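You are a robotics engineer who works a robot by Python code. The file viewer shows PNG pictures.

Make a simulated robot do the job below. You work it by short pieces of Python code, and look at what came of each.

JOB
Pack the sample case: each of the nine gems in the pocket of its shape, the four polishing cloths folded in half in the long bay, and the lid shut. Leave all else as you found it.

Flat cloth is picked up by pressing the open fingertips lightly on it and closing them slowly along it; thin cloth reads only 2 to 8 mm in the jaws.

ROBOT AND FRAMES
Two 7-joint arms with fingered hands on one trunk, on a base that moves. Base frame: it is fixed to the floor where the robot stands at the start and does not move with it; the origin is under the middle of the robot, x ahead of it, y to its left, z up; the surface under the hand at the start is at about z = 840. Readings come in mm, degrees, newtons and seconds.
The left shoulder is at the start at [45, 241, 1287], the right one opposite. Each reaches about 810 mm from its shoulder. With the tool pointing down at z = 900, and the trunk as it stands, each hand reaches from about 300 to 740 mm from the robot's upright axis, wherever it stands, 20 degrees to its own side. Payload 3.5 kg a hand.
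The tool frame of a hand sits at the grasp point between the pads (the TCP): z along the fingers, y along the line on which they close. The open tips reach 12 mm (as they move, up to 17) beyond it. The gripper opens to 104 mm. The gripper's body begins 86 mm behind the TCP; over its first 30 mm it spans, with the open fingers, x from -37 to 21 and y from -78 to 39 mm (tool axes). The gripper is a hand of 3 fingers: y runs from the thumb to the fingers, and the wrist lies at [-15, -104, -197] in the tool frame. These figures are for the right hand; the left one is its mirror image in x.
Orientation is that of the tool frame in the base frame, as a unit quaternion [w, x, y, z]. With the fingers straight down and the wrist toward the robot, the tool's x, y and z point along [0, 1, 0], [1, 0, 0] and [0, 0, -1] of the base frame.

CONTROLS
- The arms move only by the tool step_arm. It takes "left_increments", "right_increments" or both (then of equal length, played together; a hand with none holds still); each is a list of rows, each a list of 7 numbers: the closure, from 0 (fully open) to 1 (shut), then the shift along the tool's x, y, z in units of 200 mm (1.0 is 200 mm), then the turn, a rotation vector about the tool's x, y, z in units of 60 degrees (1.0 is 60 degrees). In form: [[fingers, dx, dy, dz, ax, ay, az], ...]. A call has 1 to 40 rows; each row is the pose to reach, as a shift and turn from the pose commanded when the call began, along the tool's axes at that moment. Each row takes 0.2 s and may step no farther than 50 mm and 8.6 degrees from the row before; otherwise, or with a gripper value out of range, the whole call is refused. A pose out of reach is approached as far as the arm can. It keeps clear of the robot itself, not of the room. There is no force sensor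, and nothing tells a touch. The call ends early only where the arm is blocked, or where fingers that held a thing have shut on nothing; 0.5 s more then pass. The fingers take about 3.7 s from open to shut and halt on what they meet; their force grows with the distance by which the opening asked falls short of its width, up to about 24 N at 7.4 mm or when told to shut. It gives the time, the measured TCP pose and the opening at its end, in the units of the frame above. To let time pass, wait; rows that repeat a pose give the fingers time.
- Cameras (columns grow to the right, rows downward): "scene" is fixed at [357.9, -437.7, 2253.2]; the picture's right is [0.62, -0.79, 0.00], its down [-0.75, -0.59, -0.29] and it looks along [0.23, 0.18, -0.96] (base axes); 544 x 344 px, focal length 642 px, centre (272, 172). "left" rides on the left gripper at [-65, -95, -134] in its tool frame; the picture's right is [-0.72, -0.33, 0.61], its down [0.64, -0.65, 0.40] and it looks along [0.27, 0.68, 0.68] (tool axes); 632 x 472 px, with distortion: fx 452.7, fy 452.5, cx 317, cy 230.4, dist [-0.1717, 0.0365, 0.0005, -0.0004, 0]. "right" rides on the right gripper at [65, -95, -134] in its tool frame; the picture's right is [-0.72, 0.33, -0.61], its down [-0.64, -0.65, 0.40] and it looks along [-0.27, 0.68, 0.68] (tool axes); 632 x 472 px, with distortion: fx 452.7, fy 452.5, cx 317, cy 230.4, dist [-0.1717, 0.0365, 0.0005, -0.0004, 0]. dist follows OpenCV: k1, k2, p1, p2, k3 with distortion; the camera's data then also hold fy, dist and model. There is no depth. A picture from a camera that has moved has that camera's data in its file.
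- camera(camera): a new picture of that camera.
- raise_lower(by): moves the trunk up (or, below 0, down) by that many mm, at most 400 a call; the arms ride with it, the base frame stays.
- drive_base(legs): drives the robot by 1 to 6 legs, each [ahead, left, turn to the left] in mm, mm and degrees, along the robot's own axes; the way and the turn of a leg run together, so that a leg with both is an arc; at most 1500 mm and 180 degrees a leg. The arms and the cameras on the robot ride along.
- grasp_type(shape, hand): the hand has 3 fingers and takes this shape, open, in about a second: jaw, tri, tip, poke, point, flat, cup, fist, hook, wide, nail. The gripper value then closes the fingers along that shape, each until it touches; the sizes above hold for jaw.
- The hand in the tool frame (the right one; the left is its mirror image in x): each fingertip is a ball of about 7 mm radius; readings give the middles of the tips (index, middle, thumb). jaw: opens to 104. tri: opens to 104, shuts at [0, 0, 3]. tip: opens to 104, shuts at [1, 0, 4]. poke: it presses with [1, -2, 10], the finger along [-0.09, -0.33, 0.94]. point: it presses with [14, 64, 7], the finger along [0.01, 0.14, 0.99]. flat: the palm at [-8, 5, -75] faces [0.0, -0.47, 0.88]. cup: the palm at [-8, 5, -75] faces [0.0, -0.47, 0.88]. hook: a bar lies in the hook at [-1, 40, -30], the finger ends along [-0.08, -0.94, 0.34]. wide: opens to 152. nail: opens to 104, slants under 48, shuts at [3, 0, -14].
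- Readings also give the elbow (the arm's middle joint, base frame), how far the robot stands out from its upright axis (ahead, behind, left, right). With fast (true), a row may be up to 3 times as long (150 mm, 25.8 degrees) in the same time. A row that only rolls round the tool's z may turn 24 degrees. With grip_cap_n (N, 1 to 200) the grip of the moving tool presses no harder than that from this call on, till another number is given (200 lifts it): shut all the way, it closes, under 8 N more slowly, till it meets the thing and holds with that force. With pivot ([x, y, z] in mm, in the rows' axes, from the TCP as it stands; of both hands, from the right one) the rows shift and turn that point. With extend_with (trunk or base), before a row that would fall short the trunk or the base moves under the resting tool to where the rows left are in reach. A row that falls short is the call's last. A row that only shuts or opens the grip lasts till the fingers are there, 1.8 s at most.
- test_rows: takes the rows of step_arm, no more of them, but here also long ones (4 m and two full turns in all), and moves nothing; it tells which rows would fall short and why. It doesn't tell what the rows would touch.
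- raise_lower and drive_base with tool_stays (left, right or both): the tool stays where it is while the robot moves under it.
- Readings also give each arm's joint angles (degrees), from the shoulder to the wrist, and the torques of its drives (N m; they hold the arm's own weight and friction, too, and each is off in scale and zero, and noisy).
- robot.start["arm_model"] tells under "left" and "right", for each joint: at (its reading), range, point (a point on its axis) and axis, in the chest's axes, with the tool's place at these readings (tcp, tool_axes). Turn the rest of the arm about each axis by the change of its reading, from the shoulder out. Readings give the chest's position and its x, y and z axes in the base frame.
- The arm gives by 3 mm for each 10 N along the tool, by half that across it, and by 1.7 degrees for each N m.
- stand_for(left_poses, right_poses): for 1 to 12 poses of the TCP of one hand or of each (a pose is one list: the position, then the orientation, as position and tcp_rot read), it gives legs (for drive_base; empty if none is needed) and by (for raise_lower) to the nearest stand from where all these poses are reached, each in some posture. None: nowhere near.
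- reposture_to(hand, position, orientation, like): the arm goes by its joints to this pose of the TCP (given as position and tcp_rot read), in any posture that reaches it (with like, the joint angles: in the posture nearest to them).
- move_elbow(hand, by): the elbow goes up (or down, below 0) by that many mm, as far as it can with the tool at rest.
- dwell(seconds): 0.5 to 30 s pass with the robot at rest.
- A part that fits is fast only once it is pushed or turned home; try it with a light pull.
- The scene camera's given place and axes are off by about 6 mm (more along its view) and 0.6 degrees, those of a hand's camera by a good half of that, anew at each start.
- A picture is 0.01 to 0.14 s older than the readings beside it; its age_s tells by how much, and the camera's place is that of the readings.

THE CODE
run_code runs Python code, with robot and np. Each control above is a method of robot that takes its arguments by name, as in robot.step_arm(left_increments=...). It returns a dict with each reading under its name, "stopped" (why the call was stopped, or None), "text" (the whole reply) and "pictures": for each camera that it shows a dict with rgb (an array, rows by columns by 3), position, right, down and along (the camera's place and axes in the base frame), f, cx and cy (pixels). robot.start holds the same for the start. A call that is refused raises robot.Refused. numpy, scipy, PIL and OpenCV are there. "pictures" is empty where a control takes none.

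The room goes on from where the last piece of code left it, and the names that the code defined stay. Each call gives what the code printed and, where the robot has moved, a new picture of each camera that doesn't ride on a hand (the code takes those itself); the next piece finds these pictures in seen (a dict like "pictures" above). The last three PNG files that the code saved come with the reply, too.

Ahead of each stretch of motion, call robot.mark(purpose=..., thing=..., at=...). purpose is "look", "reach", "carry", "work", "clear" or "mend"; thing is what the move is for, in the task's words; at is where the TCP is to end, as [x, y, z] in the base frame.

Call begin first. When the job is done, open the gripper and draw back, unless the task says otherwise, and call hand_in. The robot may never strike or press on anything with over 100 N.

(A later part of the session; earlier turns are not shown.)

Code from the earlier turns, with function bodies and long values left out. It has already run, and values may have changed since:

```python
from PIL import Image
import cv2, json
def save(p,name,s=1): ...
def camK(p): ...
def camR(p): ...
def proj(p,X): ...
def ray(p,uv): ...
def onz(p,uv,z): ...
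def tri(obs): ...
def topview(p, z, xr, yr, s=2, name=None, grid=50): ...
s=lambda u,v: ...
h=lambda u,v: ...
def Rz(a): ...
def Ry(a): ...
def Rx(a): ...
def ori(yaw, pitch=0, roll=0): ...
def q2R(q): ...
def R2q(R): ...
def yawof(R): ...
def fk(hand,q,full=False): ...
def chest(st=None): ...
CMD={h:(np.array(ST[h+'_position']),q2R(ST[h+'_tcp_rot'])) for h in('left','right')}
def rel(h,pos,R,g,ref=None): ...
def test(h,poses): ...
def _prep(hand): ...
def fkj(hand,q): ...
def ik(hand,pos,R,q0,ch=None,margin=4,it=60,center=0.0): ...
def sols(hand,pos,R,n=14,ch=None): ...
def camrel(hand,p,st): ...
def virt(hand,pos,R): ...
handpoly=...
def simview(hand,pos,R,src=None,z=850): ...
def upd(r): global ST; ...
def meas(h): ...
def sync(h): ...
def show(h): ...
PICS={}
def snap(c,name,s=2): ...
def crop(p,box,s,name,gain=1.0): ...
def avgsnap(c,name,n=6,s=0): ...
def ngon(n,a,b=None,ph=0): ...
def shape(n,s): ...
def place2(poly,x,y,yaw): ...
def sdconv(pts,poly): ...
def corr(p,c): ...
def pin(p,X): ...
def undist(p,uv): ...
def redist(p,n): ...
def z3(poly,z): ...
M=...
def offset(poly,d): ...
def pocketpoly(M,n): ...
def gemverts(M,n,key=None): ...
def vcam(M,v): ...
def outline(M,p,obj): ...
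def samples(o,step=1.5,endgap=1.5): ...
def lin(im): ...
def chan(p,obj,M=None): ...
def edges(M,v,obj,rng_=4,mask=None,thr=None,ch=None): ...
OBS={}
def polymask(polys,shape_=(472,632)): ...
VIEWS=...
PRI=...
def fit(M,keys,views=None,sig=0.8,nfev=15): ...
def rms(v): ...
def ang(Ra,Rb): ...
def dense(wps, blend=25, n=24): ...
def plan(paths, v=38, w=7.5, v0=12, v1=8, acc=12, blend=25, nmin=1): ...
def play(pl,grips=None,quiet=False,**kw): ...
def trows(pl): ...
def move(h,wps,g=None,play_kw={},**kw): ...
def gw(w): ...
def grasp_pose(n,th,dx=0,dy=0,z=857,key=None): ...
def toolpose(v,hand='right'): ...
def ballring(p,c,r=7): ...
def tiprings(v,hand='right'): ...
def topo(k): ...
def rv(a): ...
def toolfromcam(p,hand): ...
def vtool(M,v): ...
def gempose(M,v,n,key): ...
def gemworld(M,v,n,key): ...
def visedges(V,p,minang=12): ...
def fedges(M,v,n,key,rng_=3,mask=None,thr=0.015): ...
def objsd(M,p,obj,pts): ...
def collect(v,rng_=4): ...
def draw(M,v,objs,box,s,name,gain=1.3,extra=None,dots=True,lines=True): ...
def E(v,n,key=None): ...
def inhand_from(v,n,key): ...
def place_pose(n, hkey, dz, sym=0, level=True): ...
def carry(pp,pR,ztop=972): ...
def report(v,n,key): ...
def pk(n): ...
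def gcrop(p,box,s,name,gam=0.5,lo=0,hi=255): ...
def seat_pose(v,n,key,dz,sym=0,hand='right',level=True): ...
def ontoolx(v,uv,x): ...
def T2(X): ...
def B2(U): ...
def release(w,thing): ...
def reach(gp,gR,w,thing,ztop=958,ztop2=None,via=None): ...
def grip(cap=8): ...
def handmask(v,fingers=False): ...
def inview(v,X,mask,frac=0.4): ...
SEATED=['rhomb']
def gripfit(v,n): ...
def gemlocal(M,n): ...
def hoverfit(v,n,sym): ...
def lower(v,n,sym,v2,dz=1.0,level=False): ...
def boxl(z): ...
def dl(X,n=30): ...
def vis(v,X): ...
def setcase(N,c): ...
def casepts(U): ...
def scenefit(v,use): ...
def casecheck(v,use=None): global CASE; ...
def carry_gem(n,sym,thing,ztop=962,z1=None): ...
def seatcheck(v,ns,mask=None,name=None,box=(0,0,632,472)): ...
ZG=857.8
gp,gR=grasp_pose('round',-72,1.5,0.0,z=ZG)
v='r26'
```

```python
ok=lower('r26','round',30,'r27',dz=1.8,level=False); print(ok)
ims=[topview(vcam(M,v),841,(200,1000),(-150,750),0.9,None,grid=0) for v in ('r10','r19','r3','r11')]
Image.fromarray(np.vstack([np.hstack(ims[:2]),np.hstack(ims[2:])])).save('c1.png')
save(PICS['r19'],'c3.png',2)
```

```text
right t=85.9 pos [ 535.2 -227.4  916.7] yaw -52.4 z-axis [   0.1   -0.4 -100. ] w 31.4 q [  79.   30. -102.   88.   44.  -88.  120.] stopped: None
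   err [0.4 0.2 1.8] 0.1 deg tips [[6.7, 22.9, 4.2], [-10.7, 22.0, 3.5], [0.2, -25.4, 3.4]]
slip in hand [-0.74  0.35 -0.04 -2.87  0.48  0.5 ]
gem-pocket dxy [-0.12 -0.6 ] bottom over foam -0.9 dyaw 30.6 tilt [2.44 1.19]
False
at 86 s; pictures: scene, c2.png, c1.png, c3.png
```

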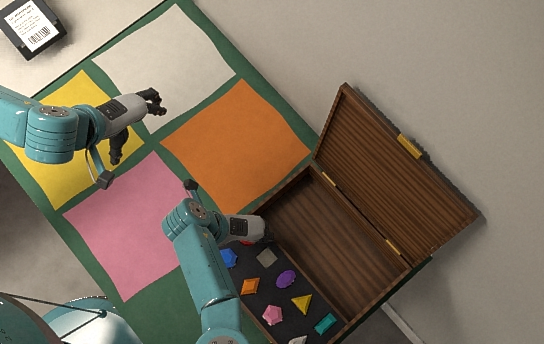

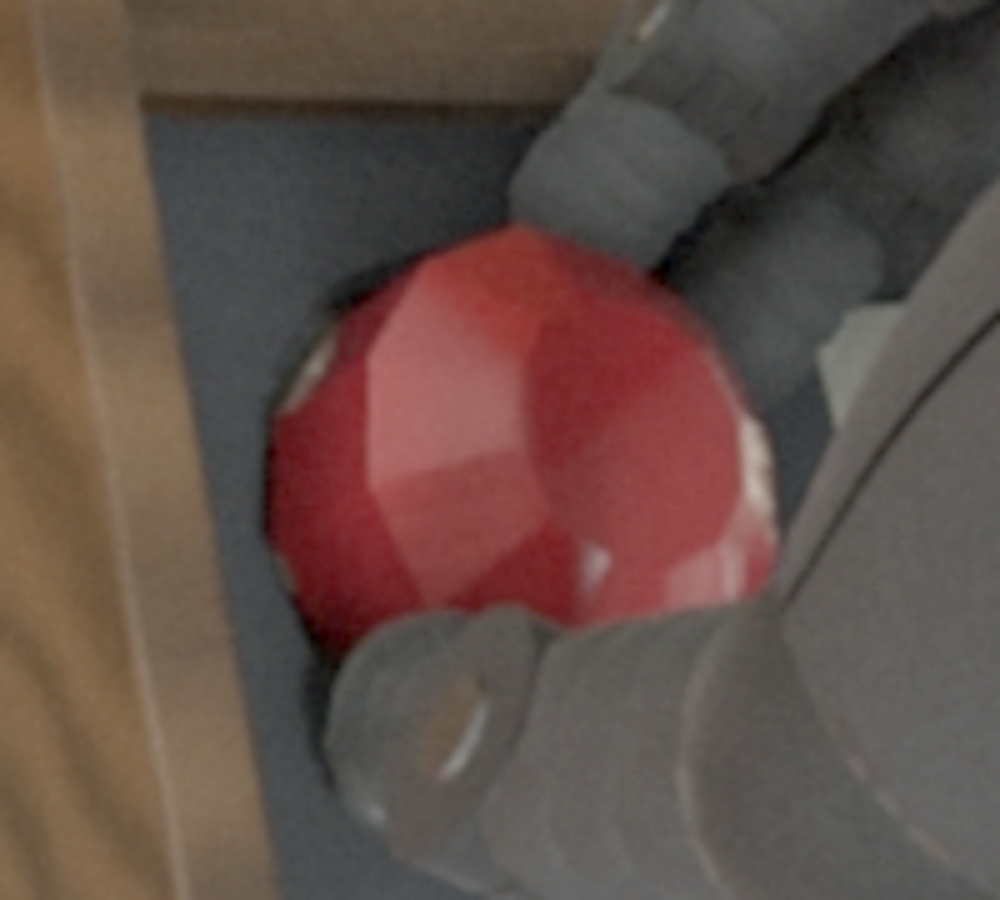

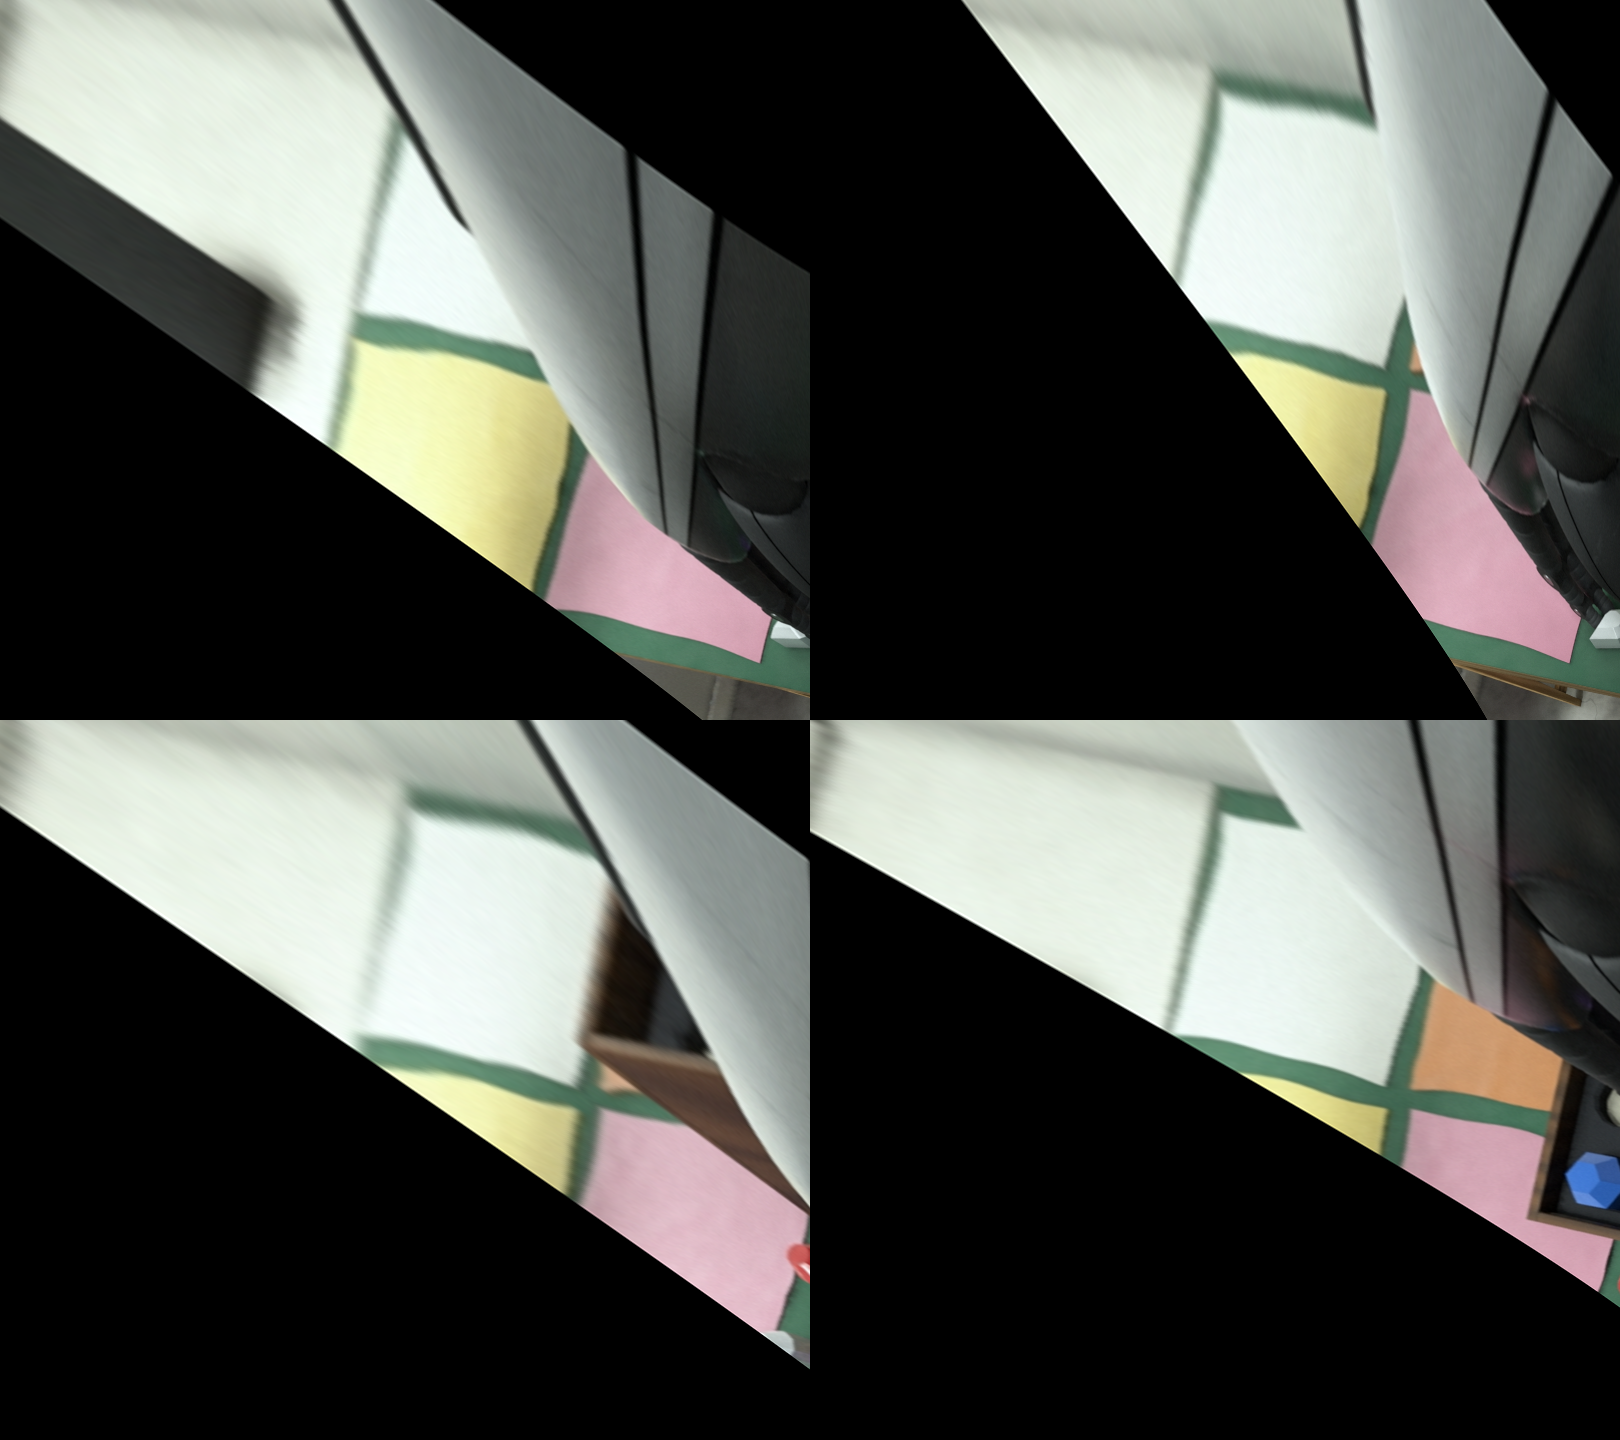

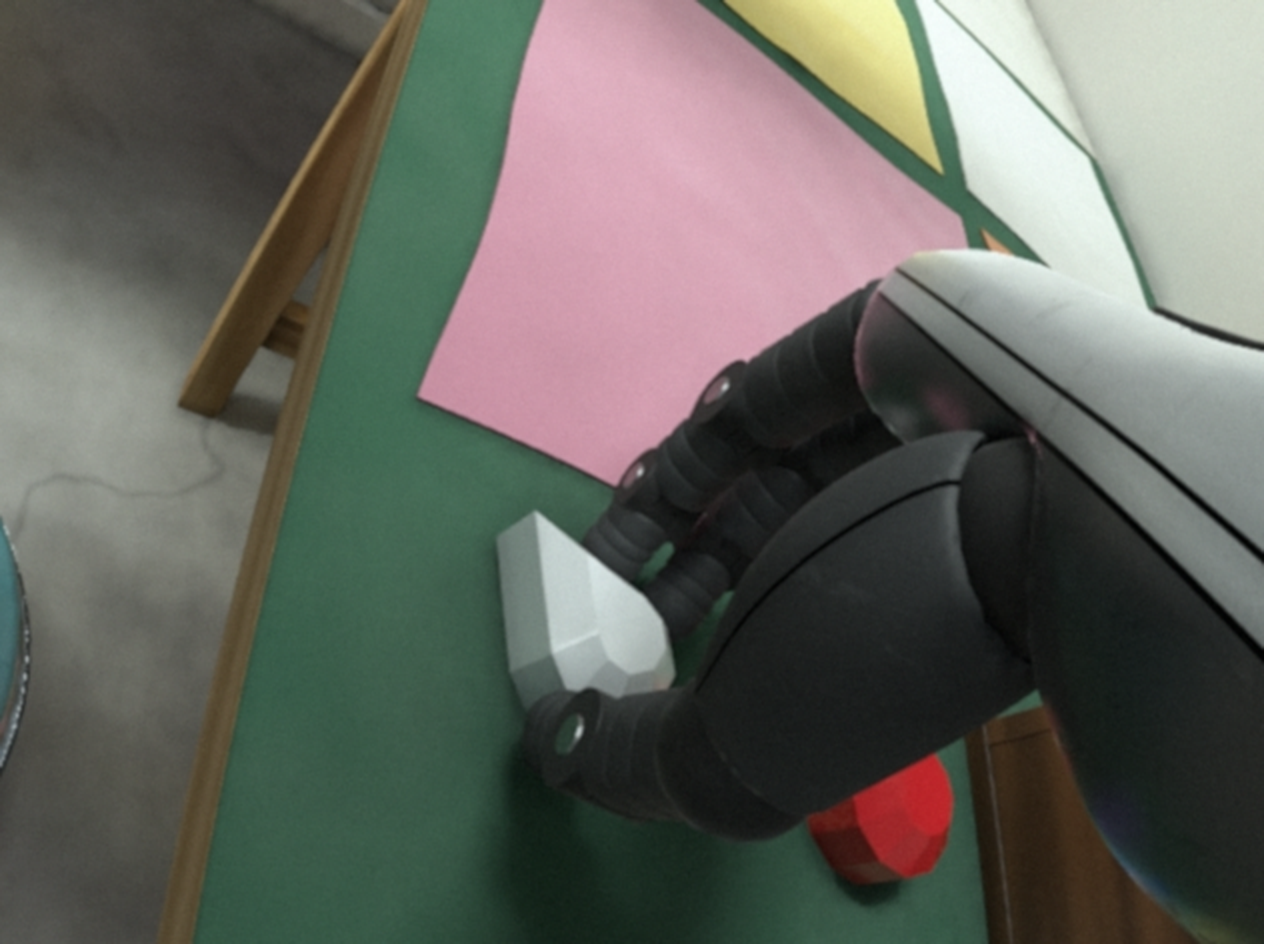

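```python
def heldcheck(v,n,v2):
    p=avgsnap('right',v2,4); key='h_'+n+'L'; M[key]=M['h_'+n].copy(); PRI[key]=(M['h_'+n].copy(),np.array([1,1,0.5,3,3,3]))
    M['v_'+v2]=M['v_'+v].copy(); VIEWS[v2]=([E(v2,n,key)],handmask(v2))
    for rg in (6,3,2): collect(v2,rg); fit(M,[key],[v2])
    print('slip in hand',M[key]-M['h_'+n]); t,R=report(v2,n,key)
    for k in [k for k in OBS if k[0]==v2]: del OBS[k]
    del VIEWS[v2],M[key]
    gcrop(p,(190,230,390,410),5,'c2.png',0.6)
p0,Rc=CMD['right']
robot.mark(purpose='carry',thing='round gem',at=(p0+[1,0.7,0]).round().tolist())
play({'right':[(p0+[1.0,0.7,0],Rc)]})
heldcheck('r26','round','r28')
```

```text
right t=86.3 pos [ 534.9 -227.3  914.8] yaw -52.4 z-axis [  -0.1   -0.3 -100. ] w 31.4 q [  79.   30. -102.   88.   44.  -88.  120.] stopped: None
   err [-0.9 -0.4 -0.1] 0.1 deg tips [[6.7, 22.9, 4.2], [-10.7, 22.0, 3.5], [0.2, -25.4, 3.4]]
slip in hand [-0.07  0.19 -0.02  0.29  0.27  0.52]
gem-pocket dxy [-0.1  -0.02] bottom over foam -2.7 dyaw 30.7 tilt [-0.04 -0.59]
at 86 s; pictures: scene, c2.png
```

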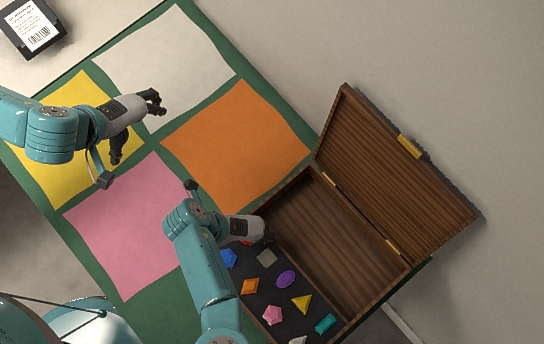

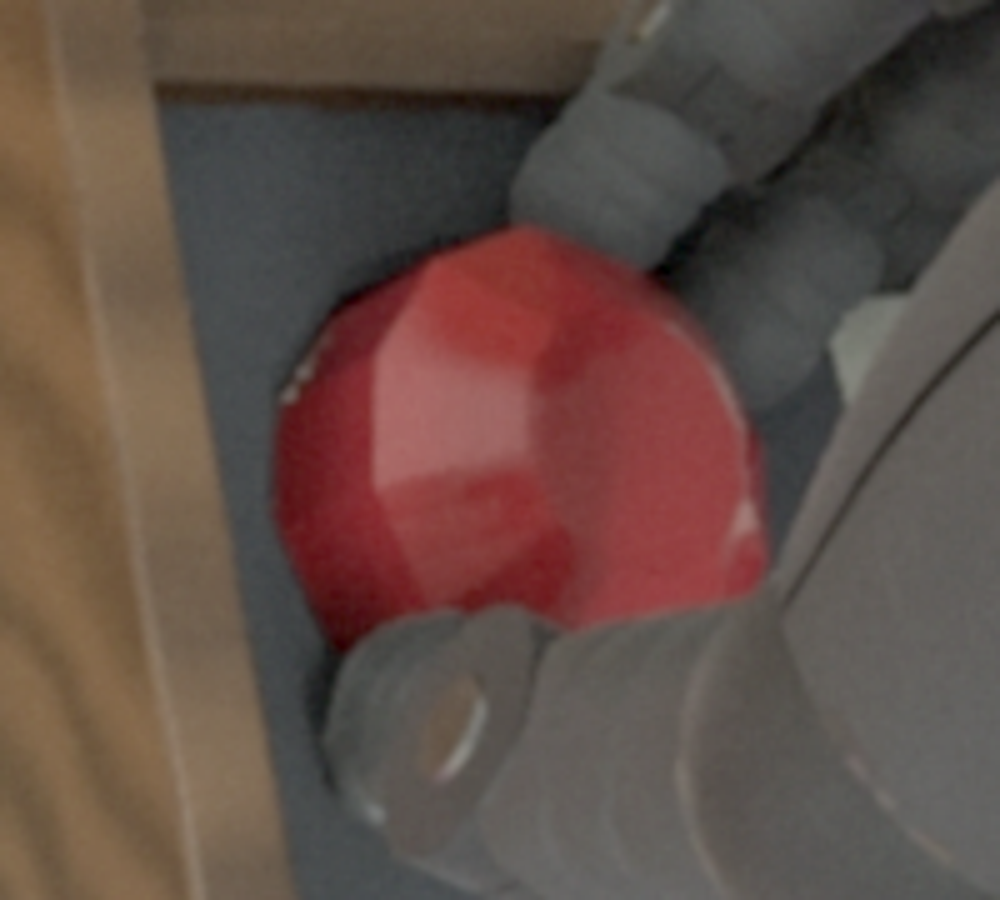

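```python
def coverage(hand,pos,R,z=841,xr=(-400,1300),yr=(-700,1700),s=0.3,base=None):
    v=virt(hand,pos,R); hp=handpoly.copy()
    if hand=='left': hp[:,0]=631-hp[:,0]
    im=np.full((472,632,3),255,np.uint8); cv2.fillPoly(im,[hp.astype(np.int32)],(0,0,0)); v['rgb']=im
    m=topview(v,z,xr,yr,s,None,0); b=topview(vcam(M,'s1'),z,xr,yr,s,None,0)
    o=(b*0.6+m*np.array([0.4,0.4,0])).astype(np.uint8); cv2.circle(o,(int(yr[1]*s),int(xr[1]*s)),int(240*s),(0,255,255),1); return o
c=[((430,330,1300),ori(60)),((330,380,1300),ori(75)),((300,400,1330),ori(90,10)),((350,300,1300),ori(70,15))]
ims=[coverage('left',*a) for a in c]
Image.fromarray(np.vstack([np.hstack(ims[:2]),np.hstack(ims[2:])])).save('c1.png')
for a in c: print(trows(plan({'left':[a]})).split('\n')[0])
gcrop(PICS['l1'],(0,340,330,472),4,'c2.png',0.8); gcrop(PICS['r10'],(440,0,632,140),7,'c3.png',1.0)
```

```text
every row is in reach
left hand would fall short: row 15 (row 15: joint 1, 6 at its end (1 is at the shoulder); short by 9.0 mm and 1.0 degrees; another posture of the arm reaches the last pose; with extend_with the robot looks for a place from which the rows are in reach)
left hand would fall short: row 13, 14, 15, 16 (row 13: joint 1, 6 at its end (1 is at the shoulder); short by 11.0 mm and 2.0 degrees; another posture of the arm reaches the last pose; with extend_with the robot looks for a place from which the rows are in reach)
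every row is in reach
at 86 s; pictures: scene, c1.png, c2.png, c3.png
```

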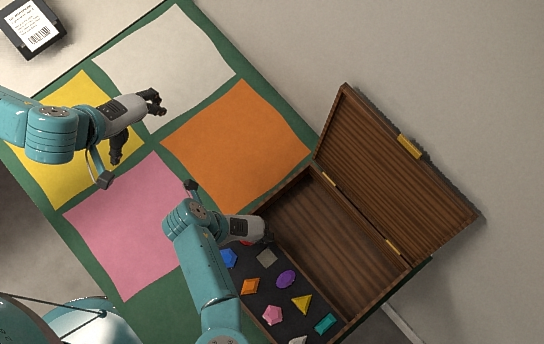

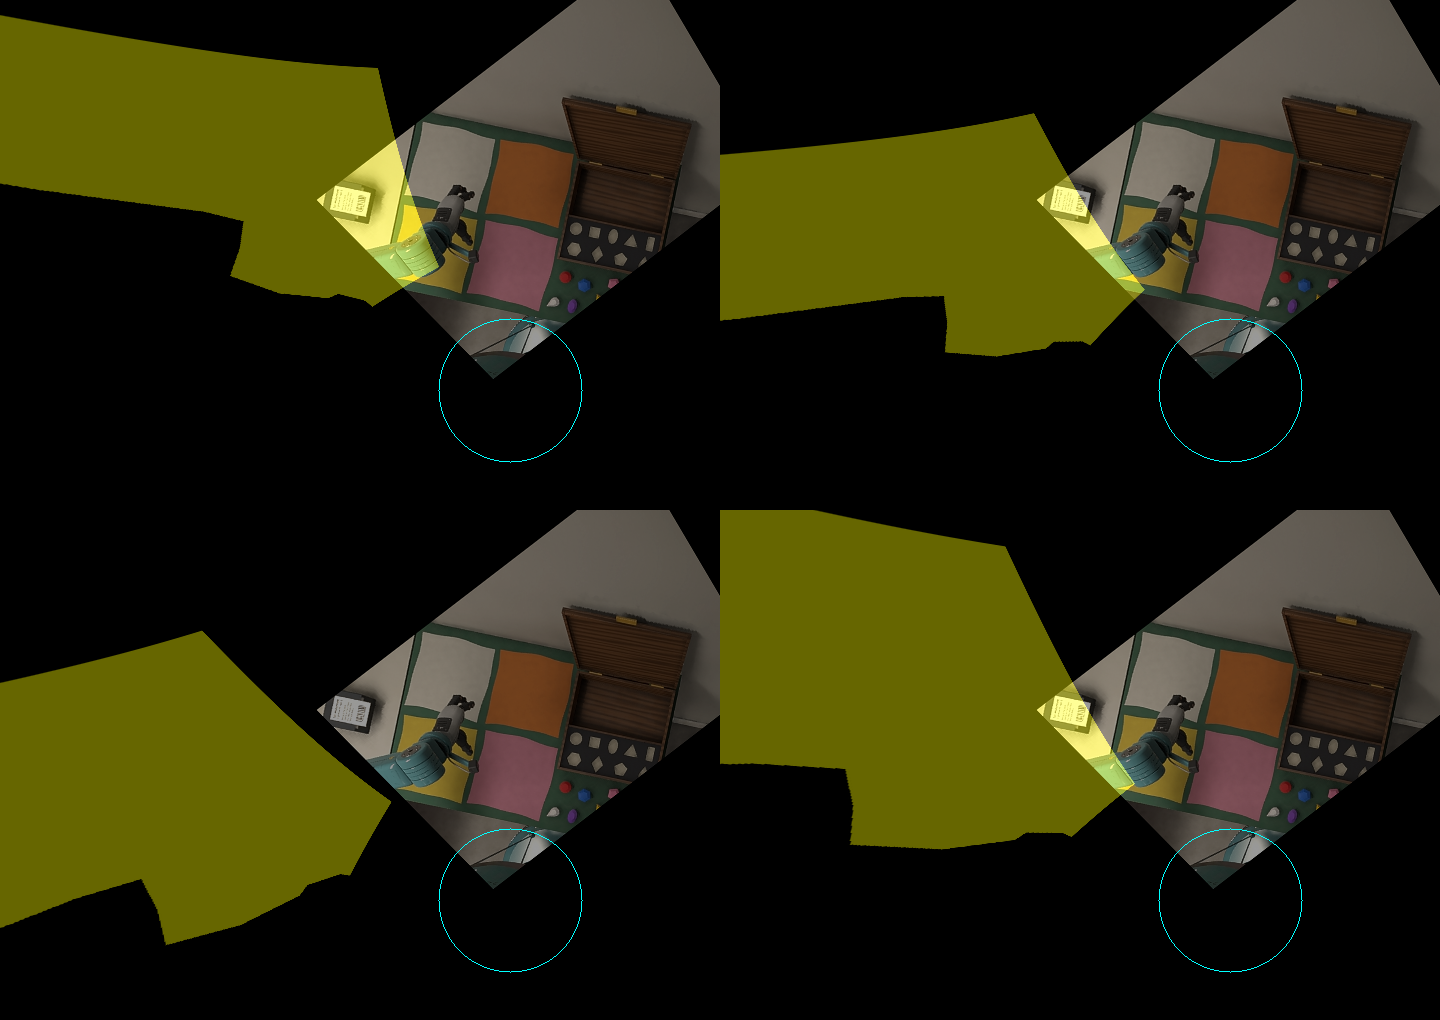

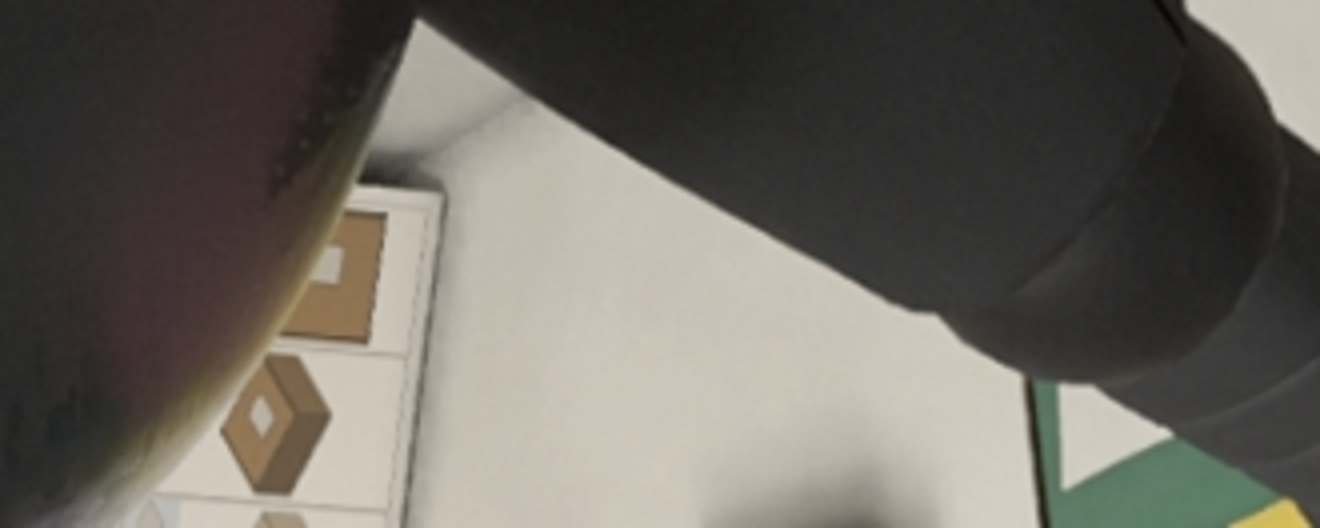

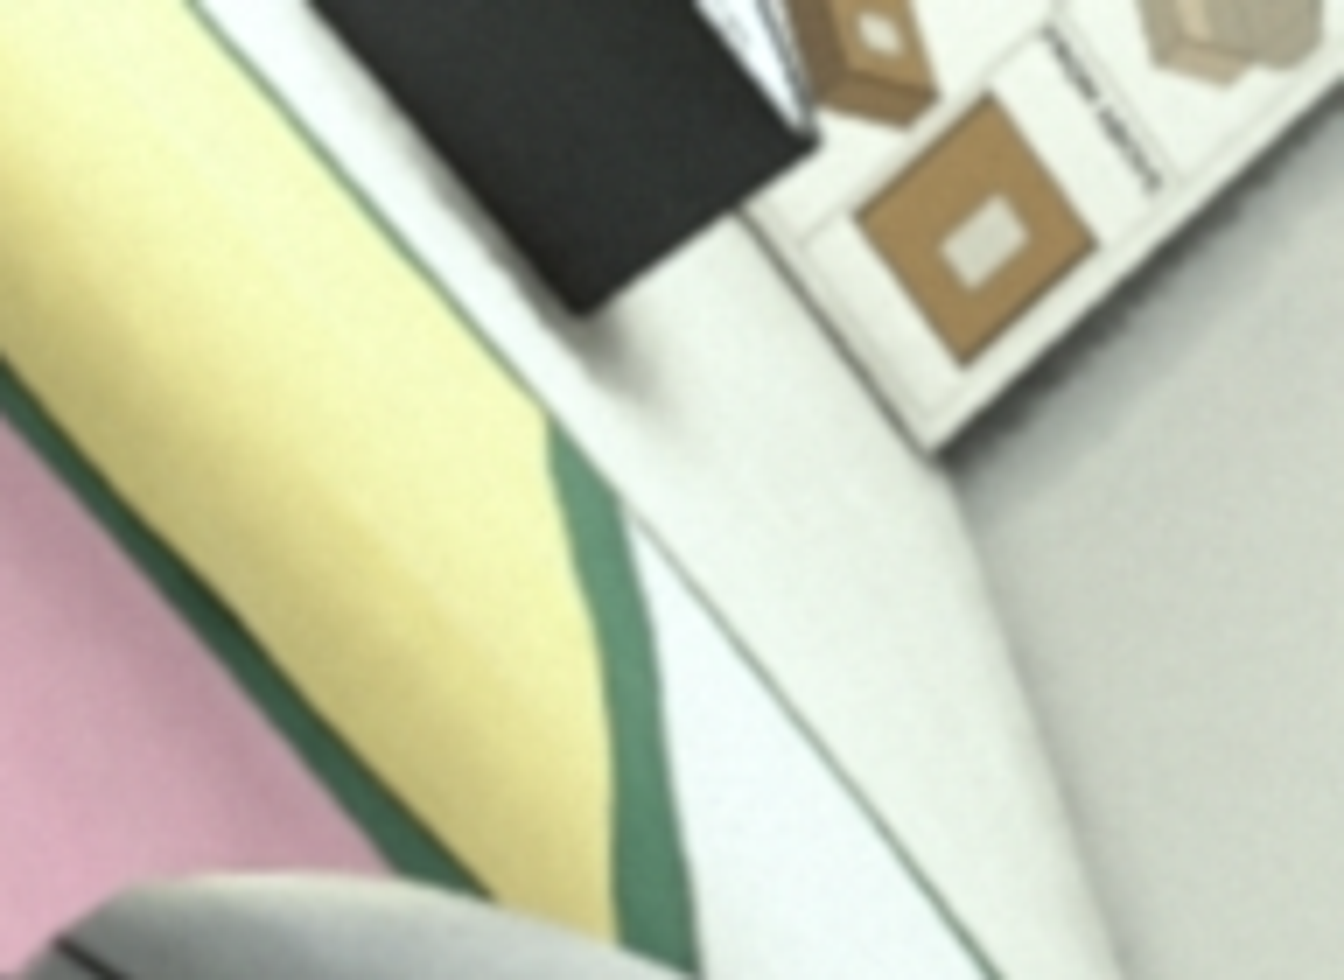

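```python
release(41,'round gem'); SEATED.append('round')
p0,Rc=CMD['right']; l0,Rl=CMD['left']
lt=(np.array([390,290,1260.]),ori(58,8))
robot.mark(purpose='look',thing='square gem',at=lt[0].tolist())
pl=plan({'right':[(p0+[0,0,55],Rc),(np.array([400,-270,1010.]),ori(0))],'left':[(l0+(lt[0]-l0)*0.12,ori(7,1)),lt]},blend=25,v0=10,acc=10,v=40)
t=trows(pl); print(t)
if 'short' not in t:
    play(pl); avgsnap('left','l2',3,2); avgsnap('right','r29',3,2); casecheck('s8'); save(PICS['s8'],'c1.png',3)
```

```text
released 39.7 [[7.1, 26.9, 4.5], [-10.6, 26.5, 4.2], [-0.3, -28.7, 3.0]]
every row is in reach
left fingertips at the last pose, as now bent (base frame): [[425.0, 336.0, 1265.0], [411.0, 346.0, 1264.0], [359.0, 240.0, 1250.0]]
right fingertips at the last pose, as now bent (base frame): [[427.0, -263.0, 1006.0], [427.0, -281.0, 1006.0], [371.0, -270.0, 1007.0]]
right t=90.6 pos [ 399.7 -269.5 1010.4] yaw 0.0 z-axis [   0.3   -0.3 -100. ] w 40.0 q [  93.   73. -109.  137.   38.  -66.   79.] stopped: None
   err [-0.3  0.5  0.4] 0.2 deg tips [[7.1, 26.9, 4.5], [-10.6, 26.5, 4.2], [-0.3, -28.7, 3.0]]
left t=90.6 pos [ 389.   289.8 1260.6] yaw 58.2 z-axis [  7.3  11.6 -99.1] w 103.7 q [ 150.   45. -120.  128.   92. -107.  124.] stopped: None
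   err [-1.  -0.2  0.6] 0.2 deg tips [[-6.4, 58.6, 3.1], [11.5, 59.1, 3.8], [0.3, -58.7, 1.7]]
case shift [3.26 0.56 0.56] rms 0.10
at 91 s; pictures: scene, l2.png, r29.png, c1.png
```

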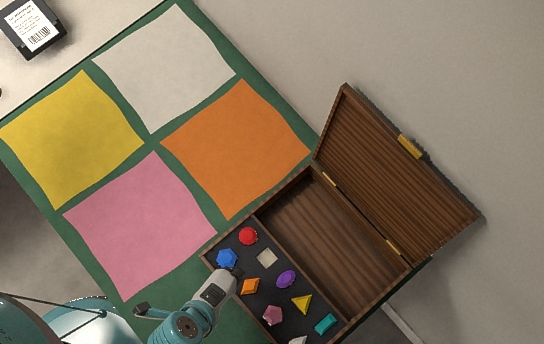

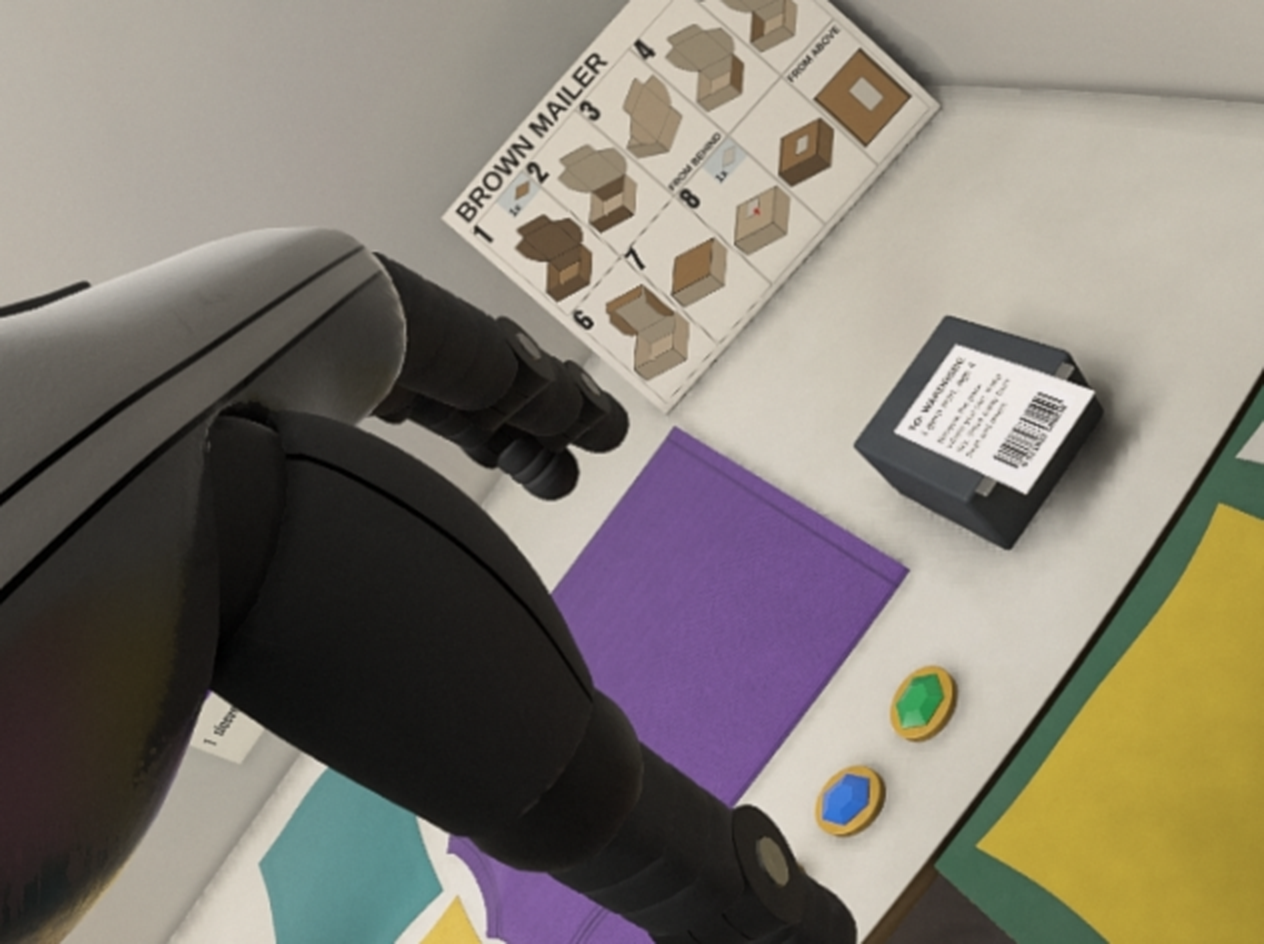

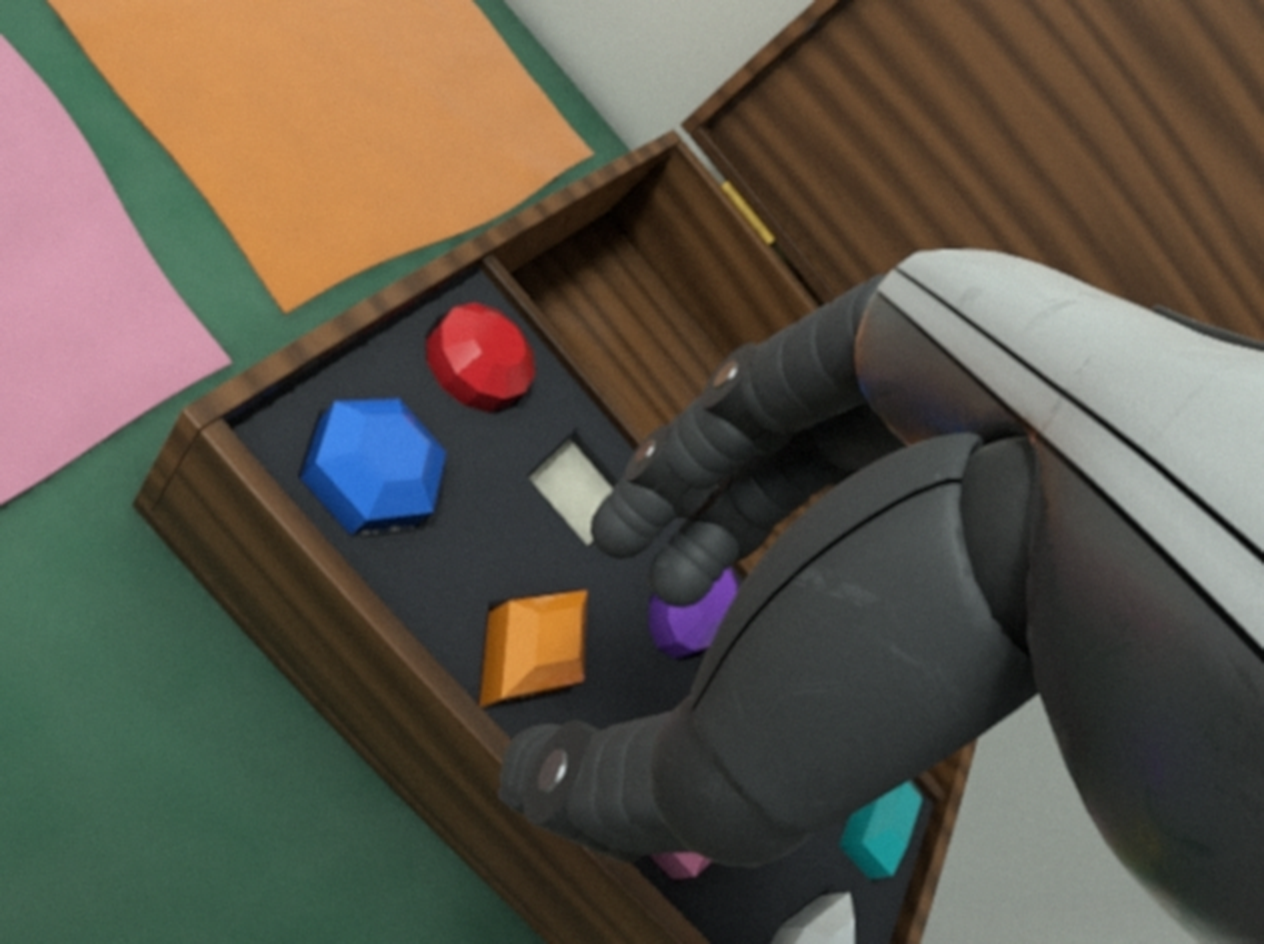

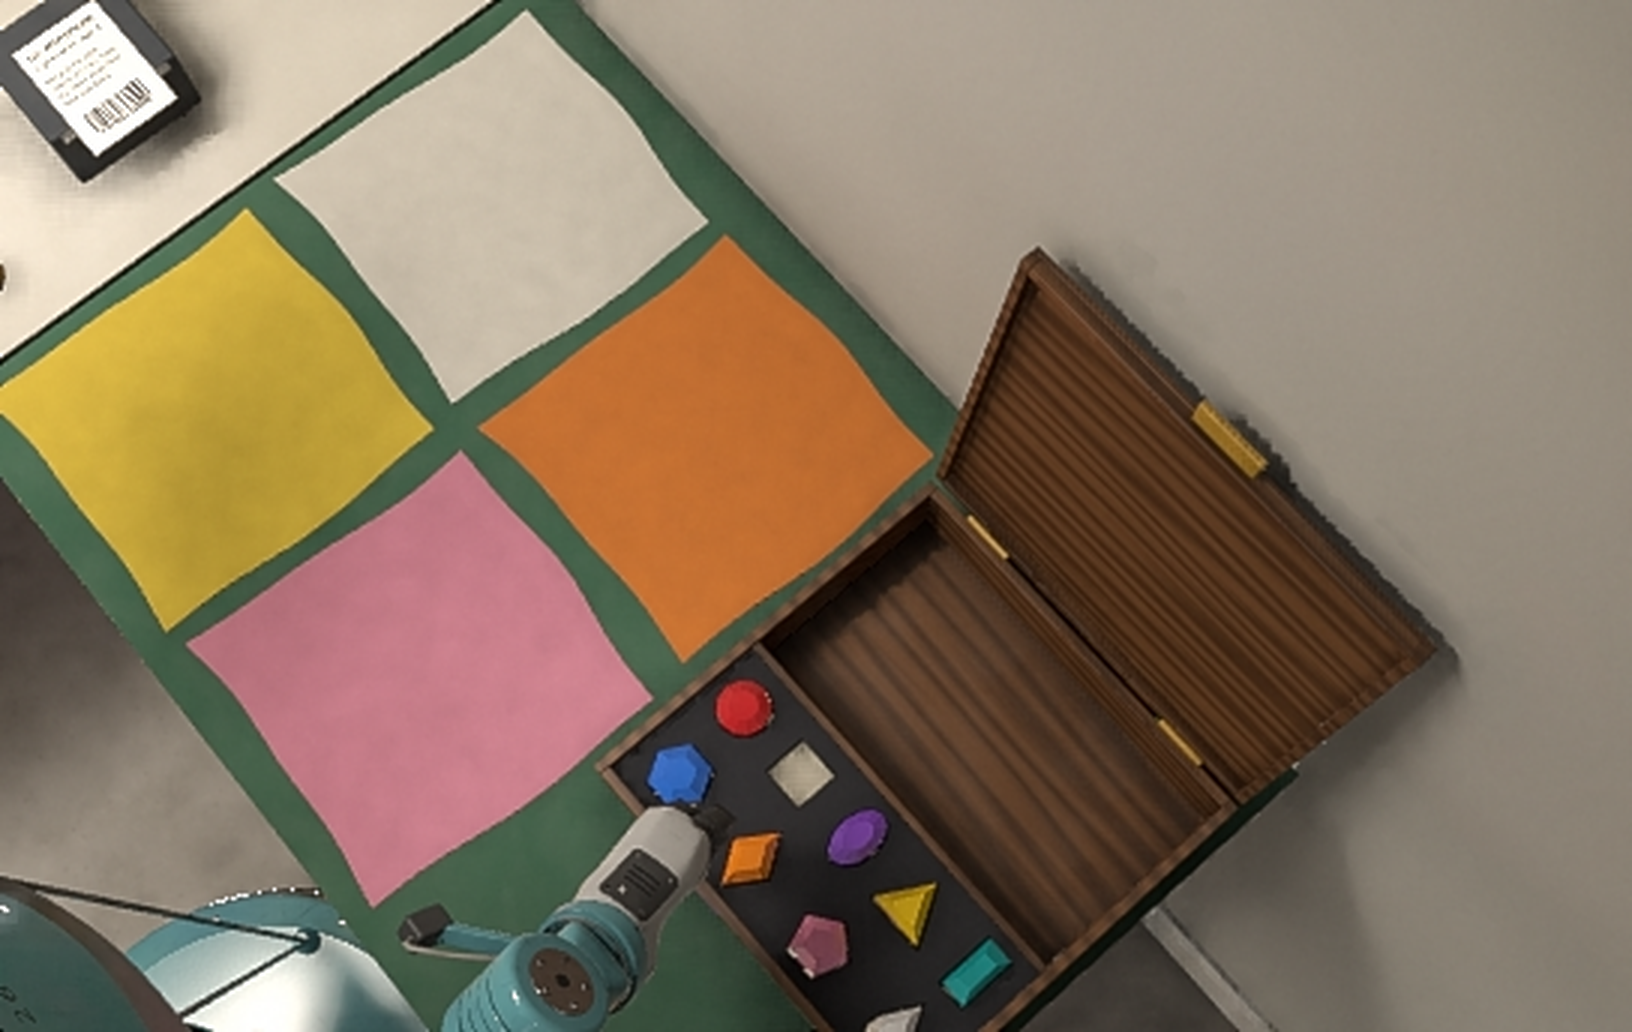

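```python
save(PICS['r22'],'c1.png',2); save(PICS['r20'],'c2.png',2)
topview(vcam(M,'l2'),835,(0,1100),(250,1300),1.1,'c3.png',grid=100)
print(tri([(vcam(M,'l2'),h(1102,415)),(vcam(M,'r10'),(440+582/7,315/7))]))
```

```text
(array([672.71, 451.18, 842.39]), [array([-0.46,  0.46]), array([0.36, 0.35])])
at 91 s; pictures: c1.png, c2.png, c3.png
```

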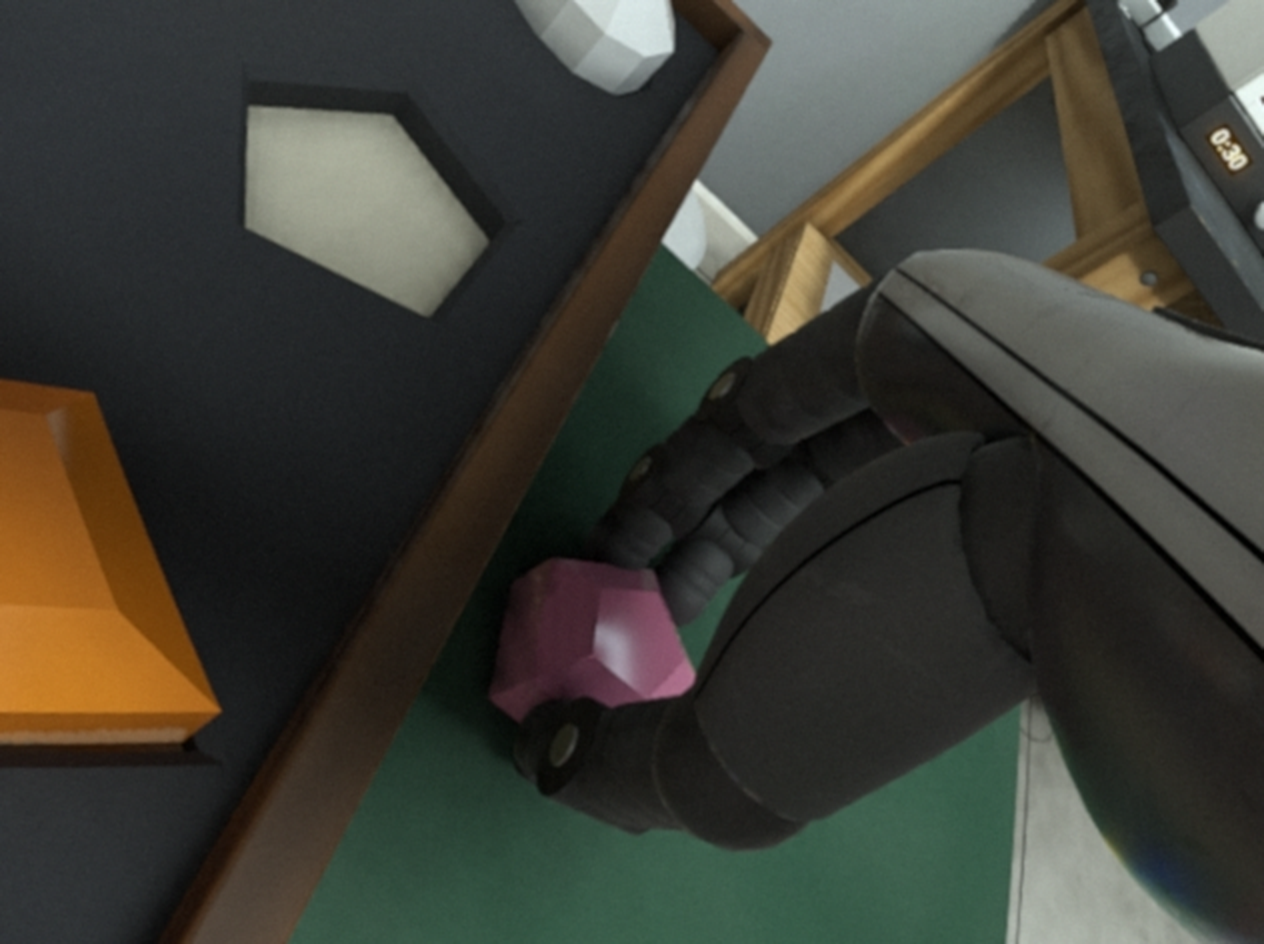

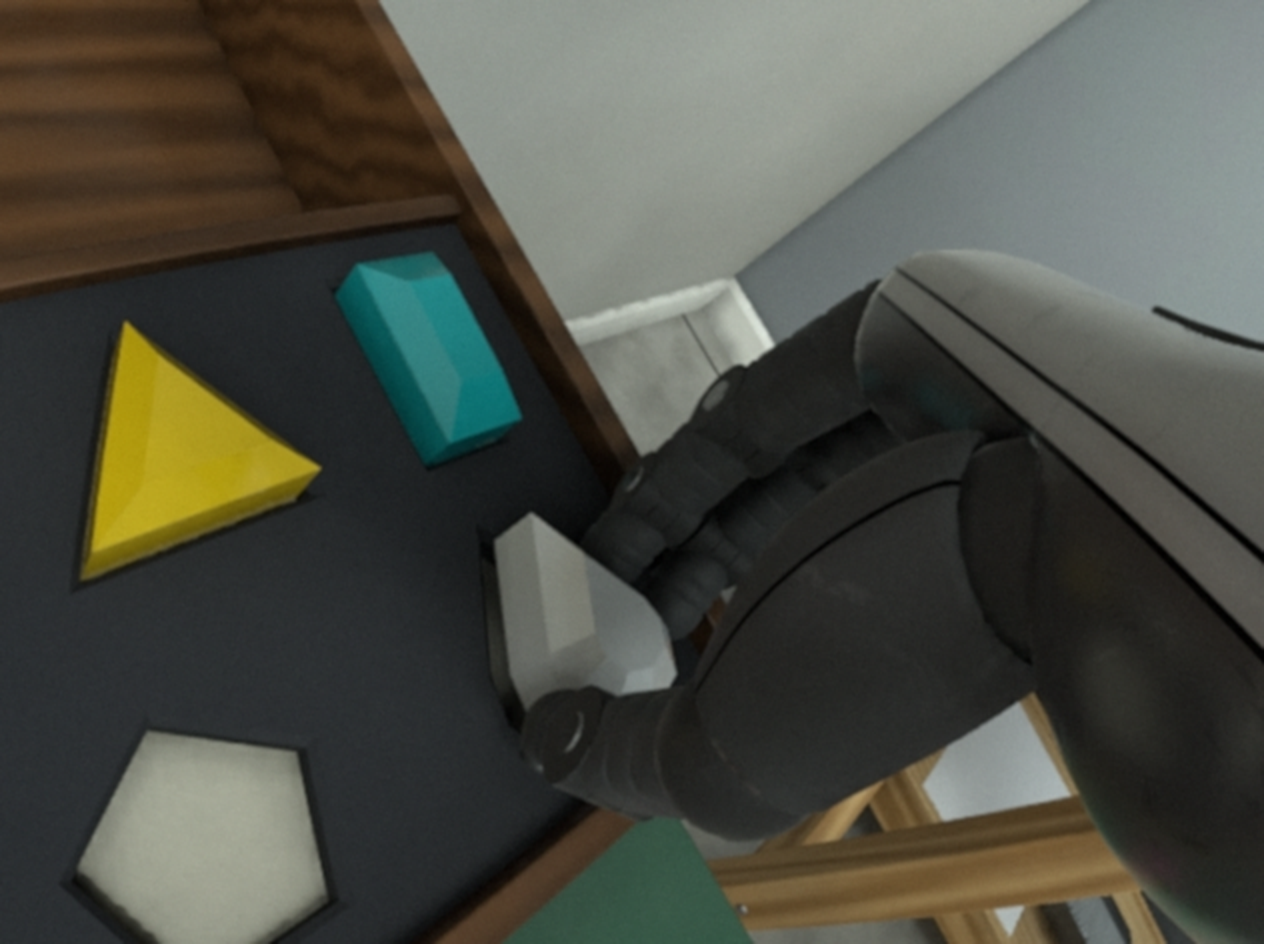

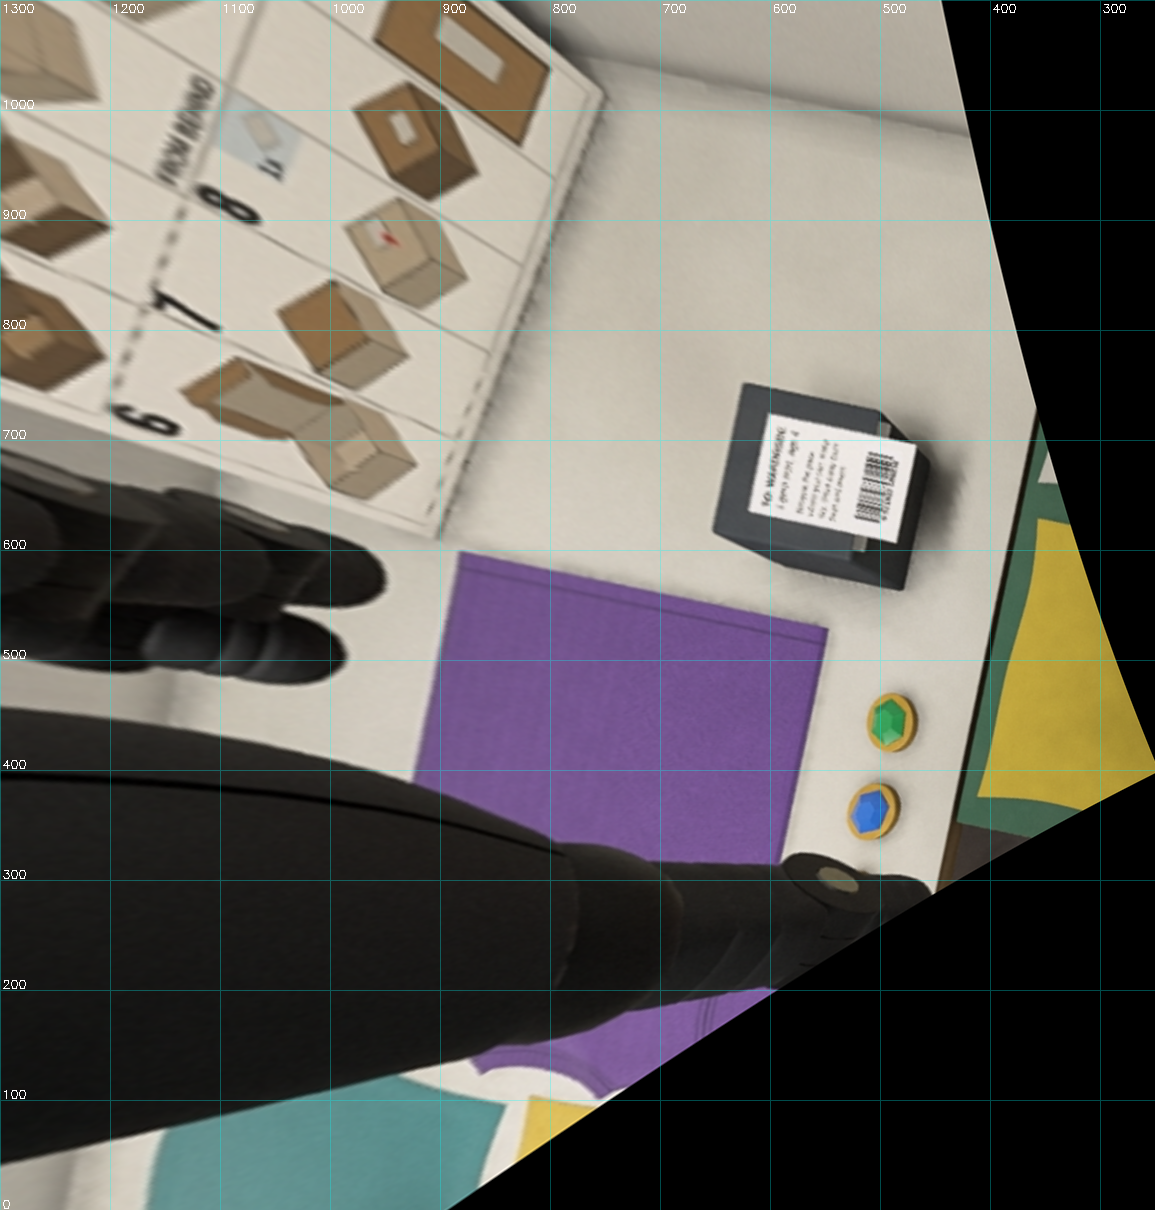

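```python
print(list(PICS))
ims=[]
for v in ('r0','r1','r2','r10','r13','r14','r19','r20','r22'):
    ims.append(topview(vcam(M,v),0,(-2000,1200),(-2200,1400),0.14,None,grid=0))
    cv2.circle(ims[-1],(int(1400*.14),int(1200*.14)),int(240*.14),(0,255,255),1); cv2.putText(ims[-1],v,(5,15),0,0.5,(255,255,0),1)
Image.fromarray(np.vstack([np.hstack(ims[i:i+3]) for i in (0,3,6)])).save('c1.png')
gcrop(PICS['r13'],(330,0,632,200),5,'c2.png',0.9)
gcrop(PICS['r26'],(260,0,500,110),6,'c3.png',0.7)
```

```text
['r1', 's1', 'r0', 'l0', 'l1', 'r2', 'r3', 'r4', 'r5', 'r6', 'r7', 'r8', 'r9', 'r10', 's2', 'r11', 'r12', 'r13', 's3', 'r14', 'r15', 'r16', 's4', 'r17', 'r18', 'r19', 's5', 'r20', 'r21', 'r22', 's6', 'r23', 'r24', 'r25', 's7', 'r26', 'r27', 'r28', 'l2', 'r29', 's8']
at 91 s; pictures: c1.png, c2.png, c3.png
```

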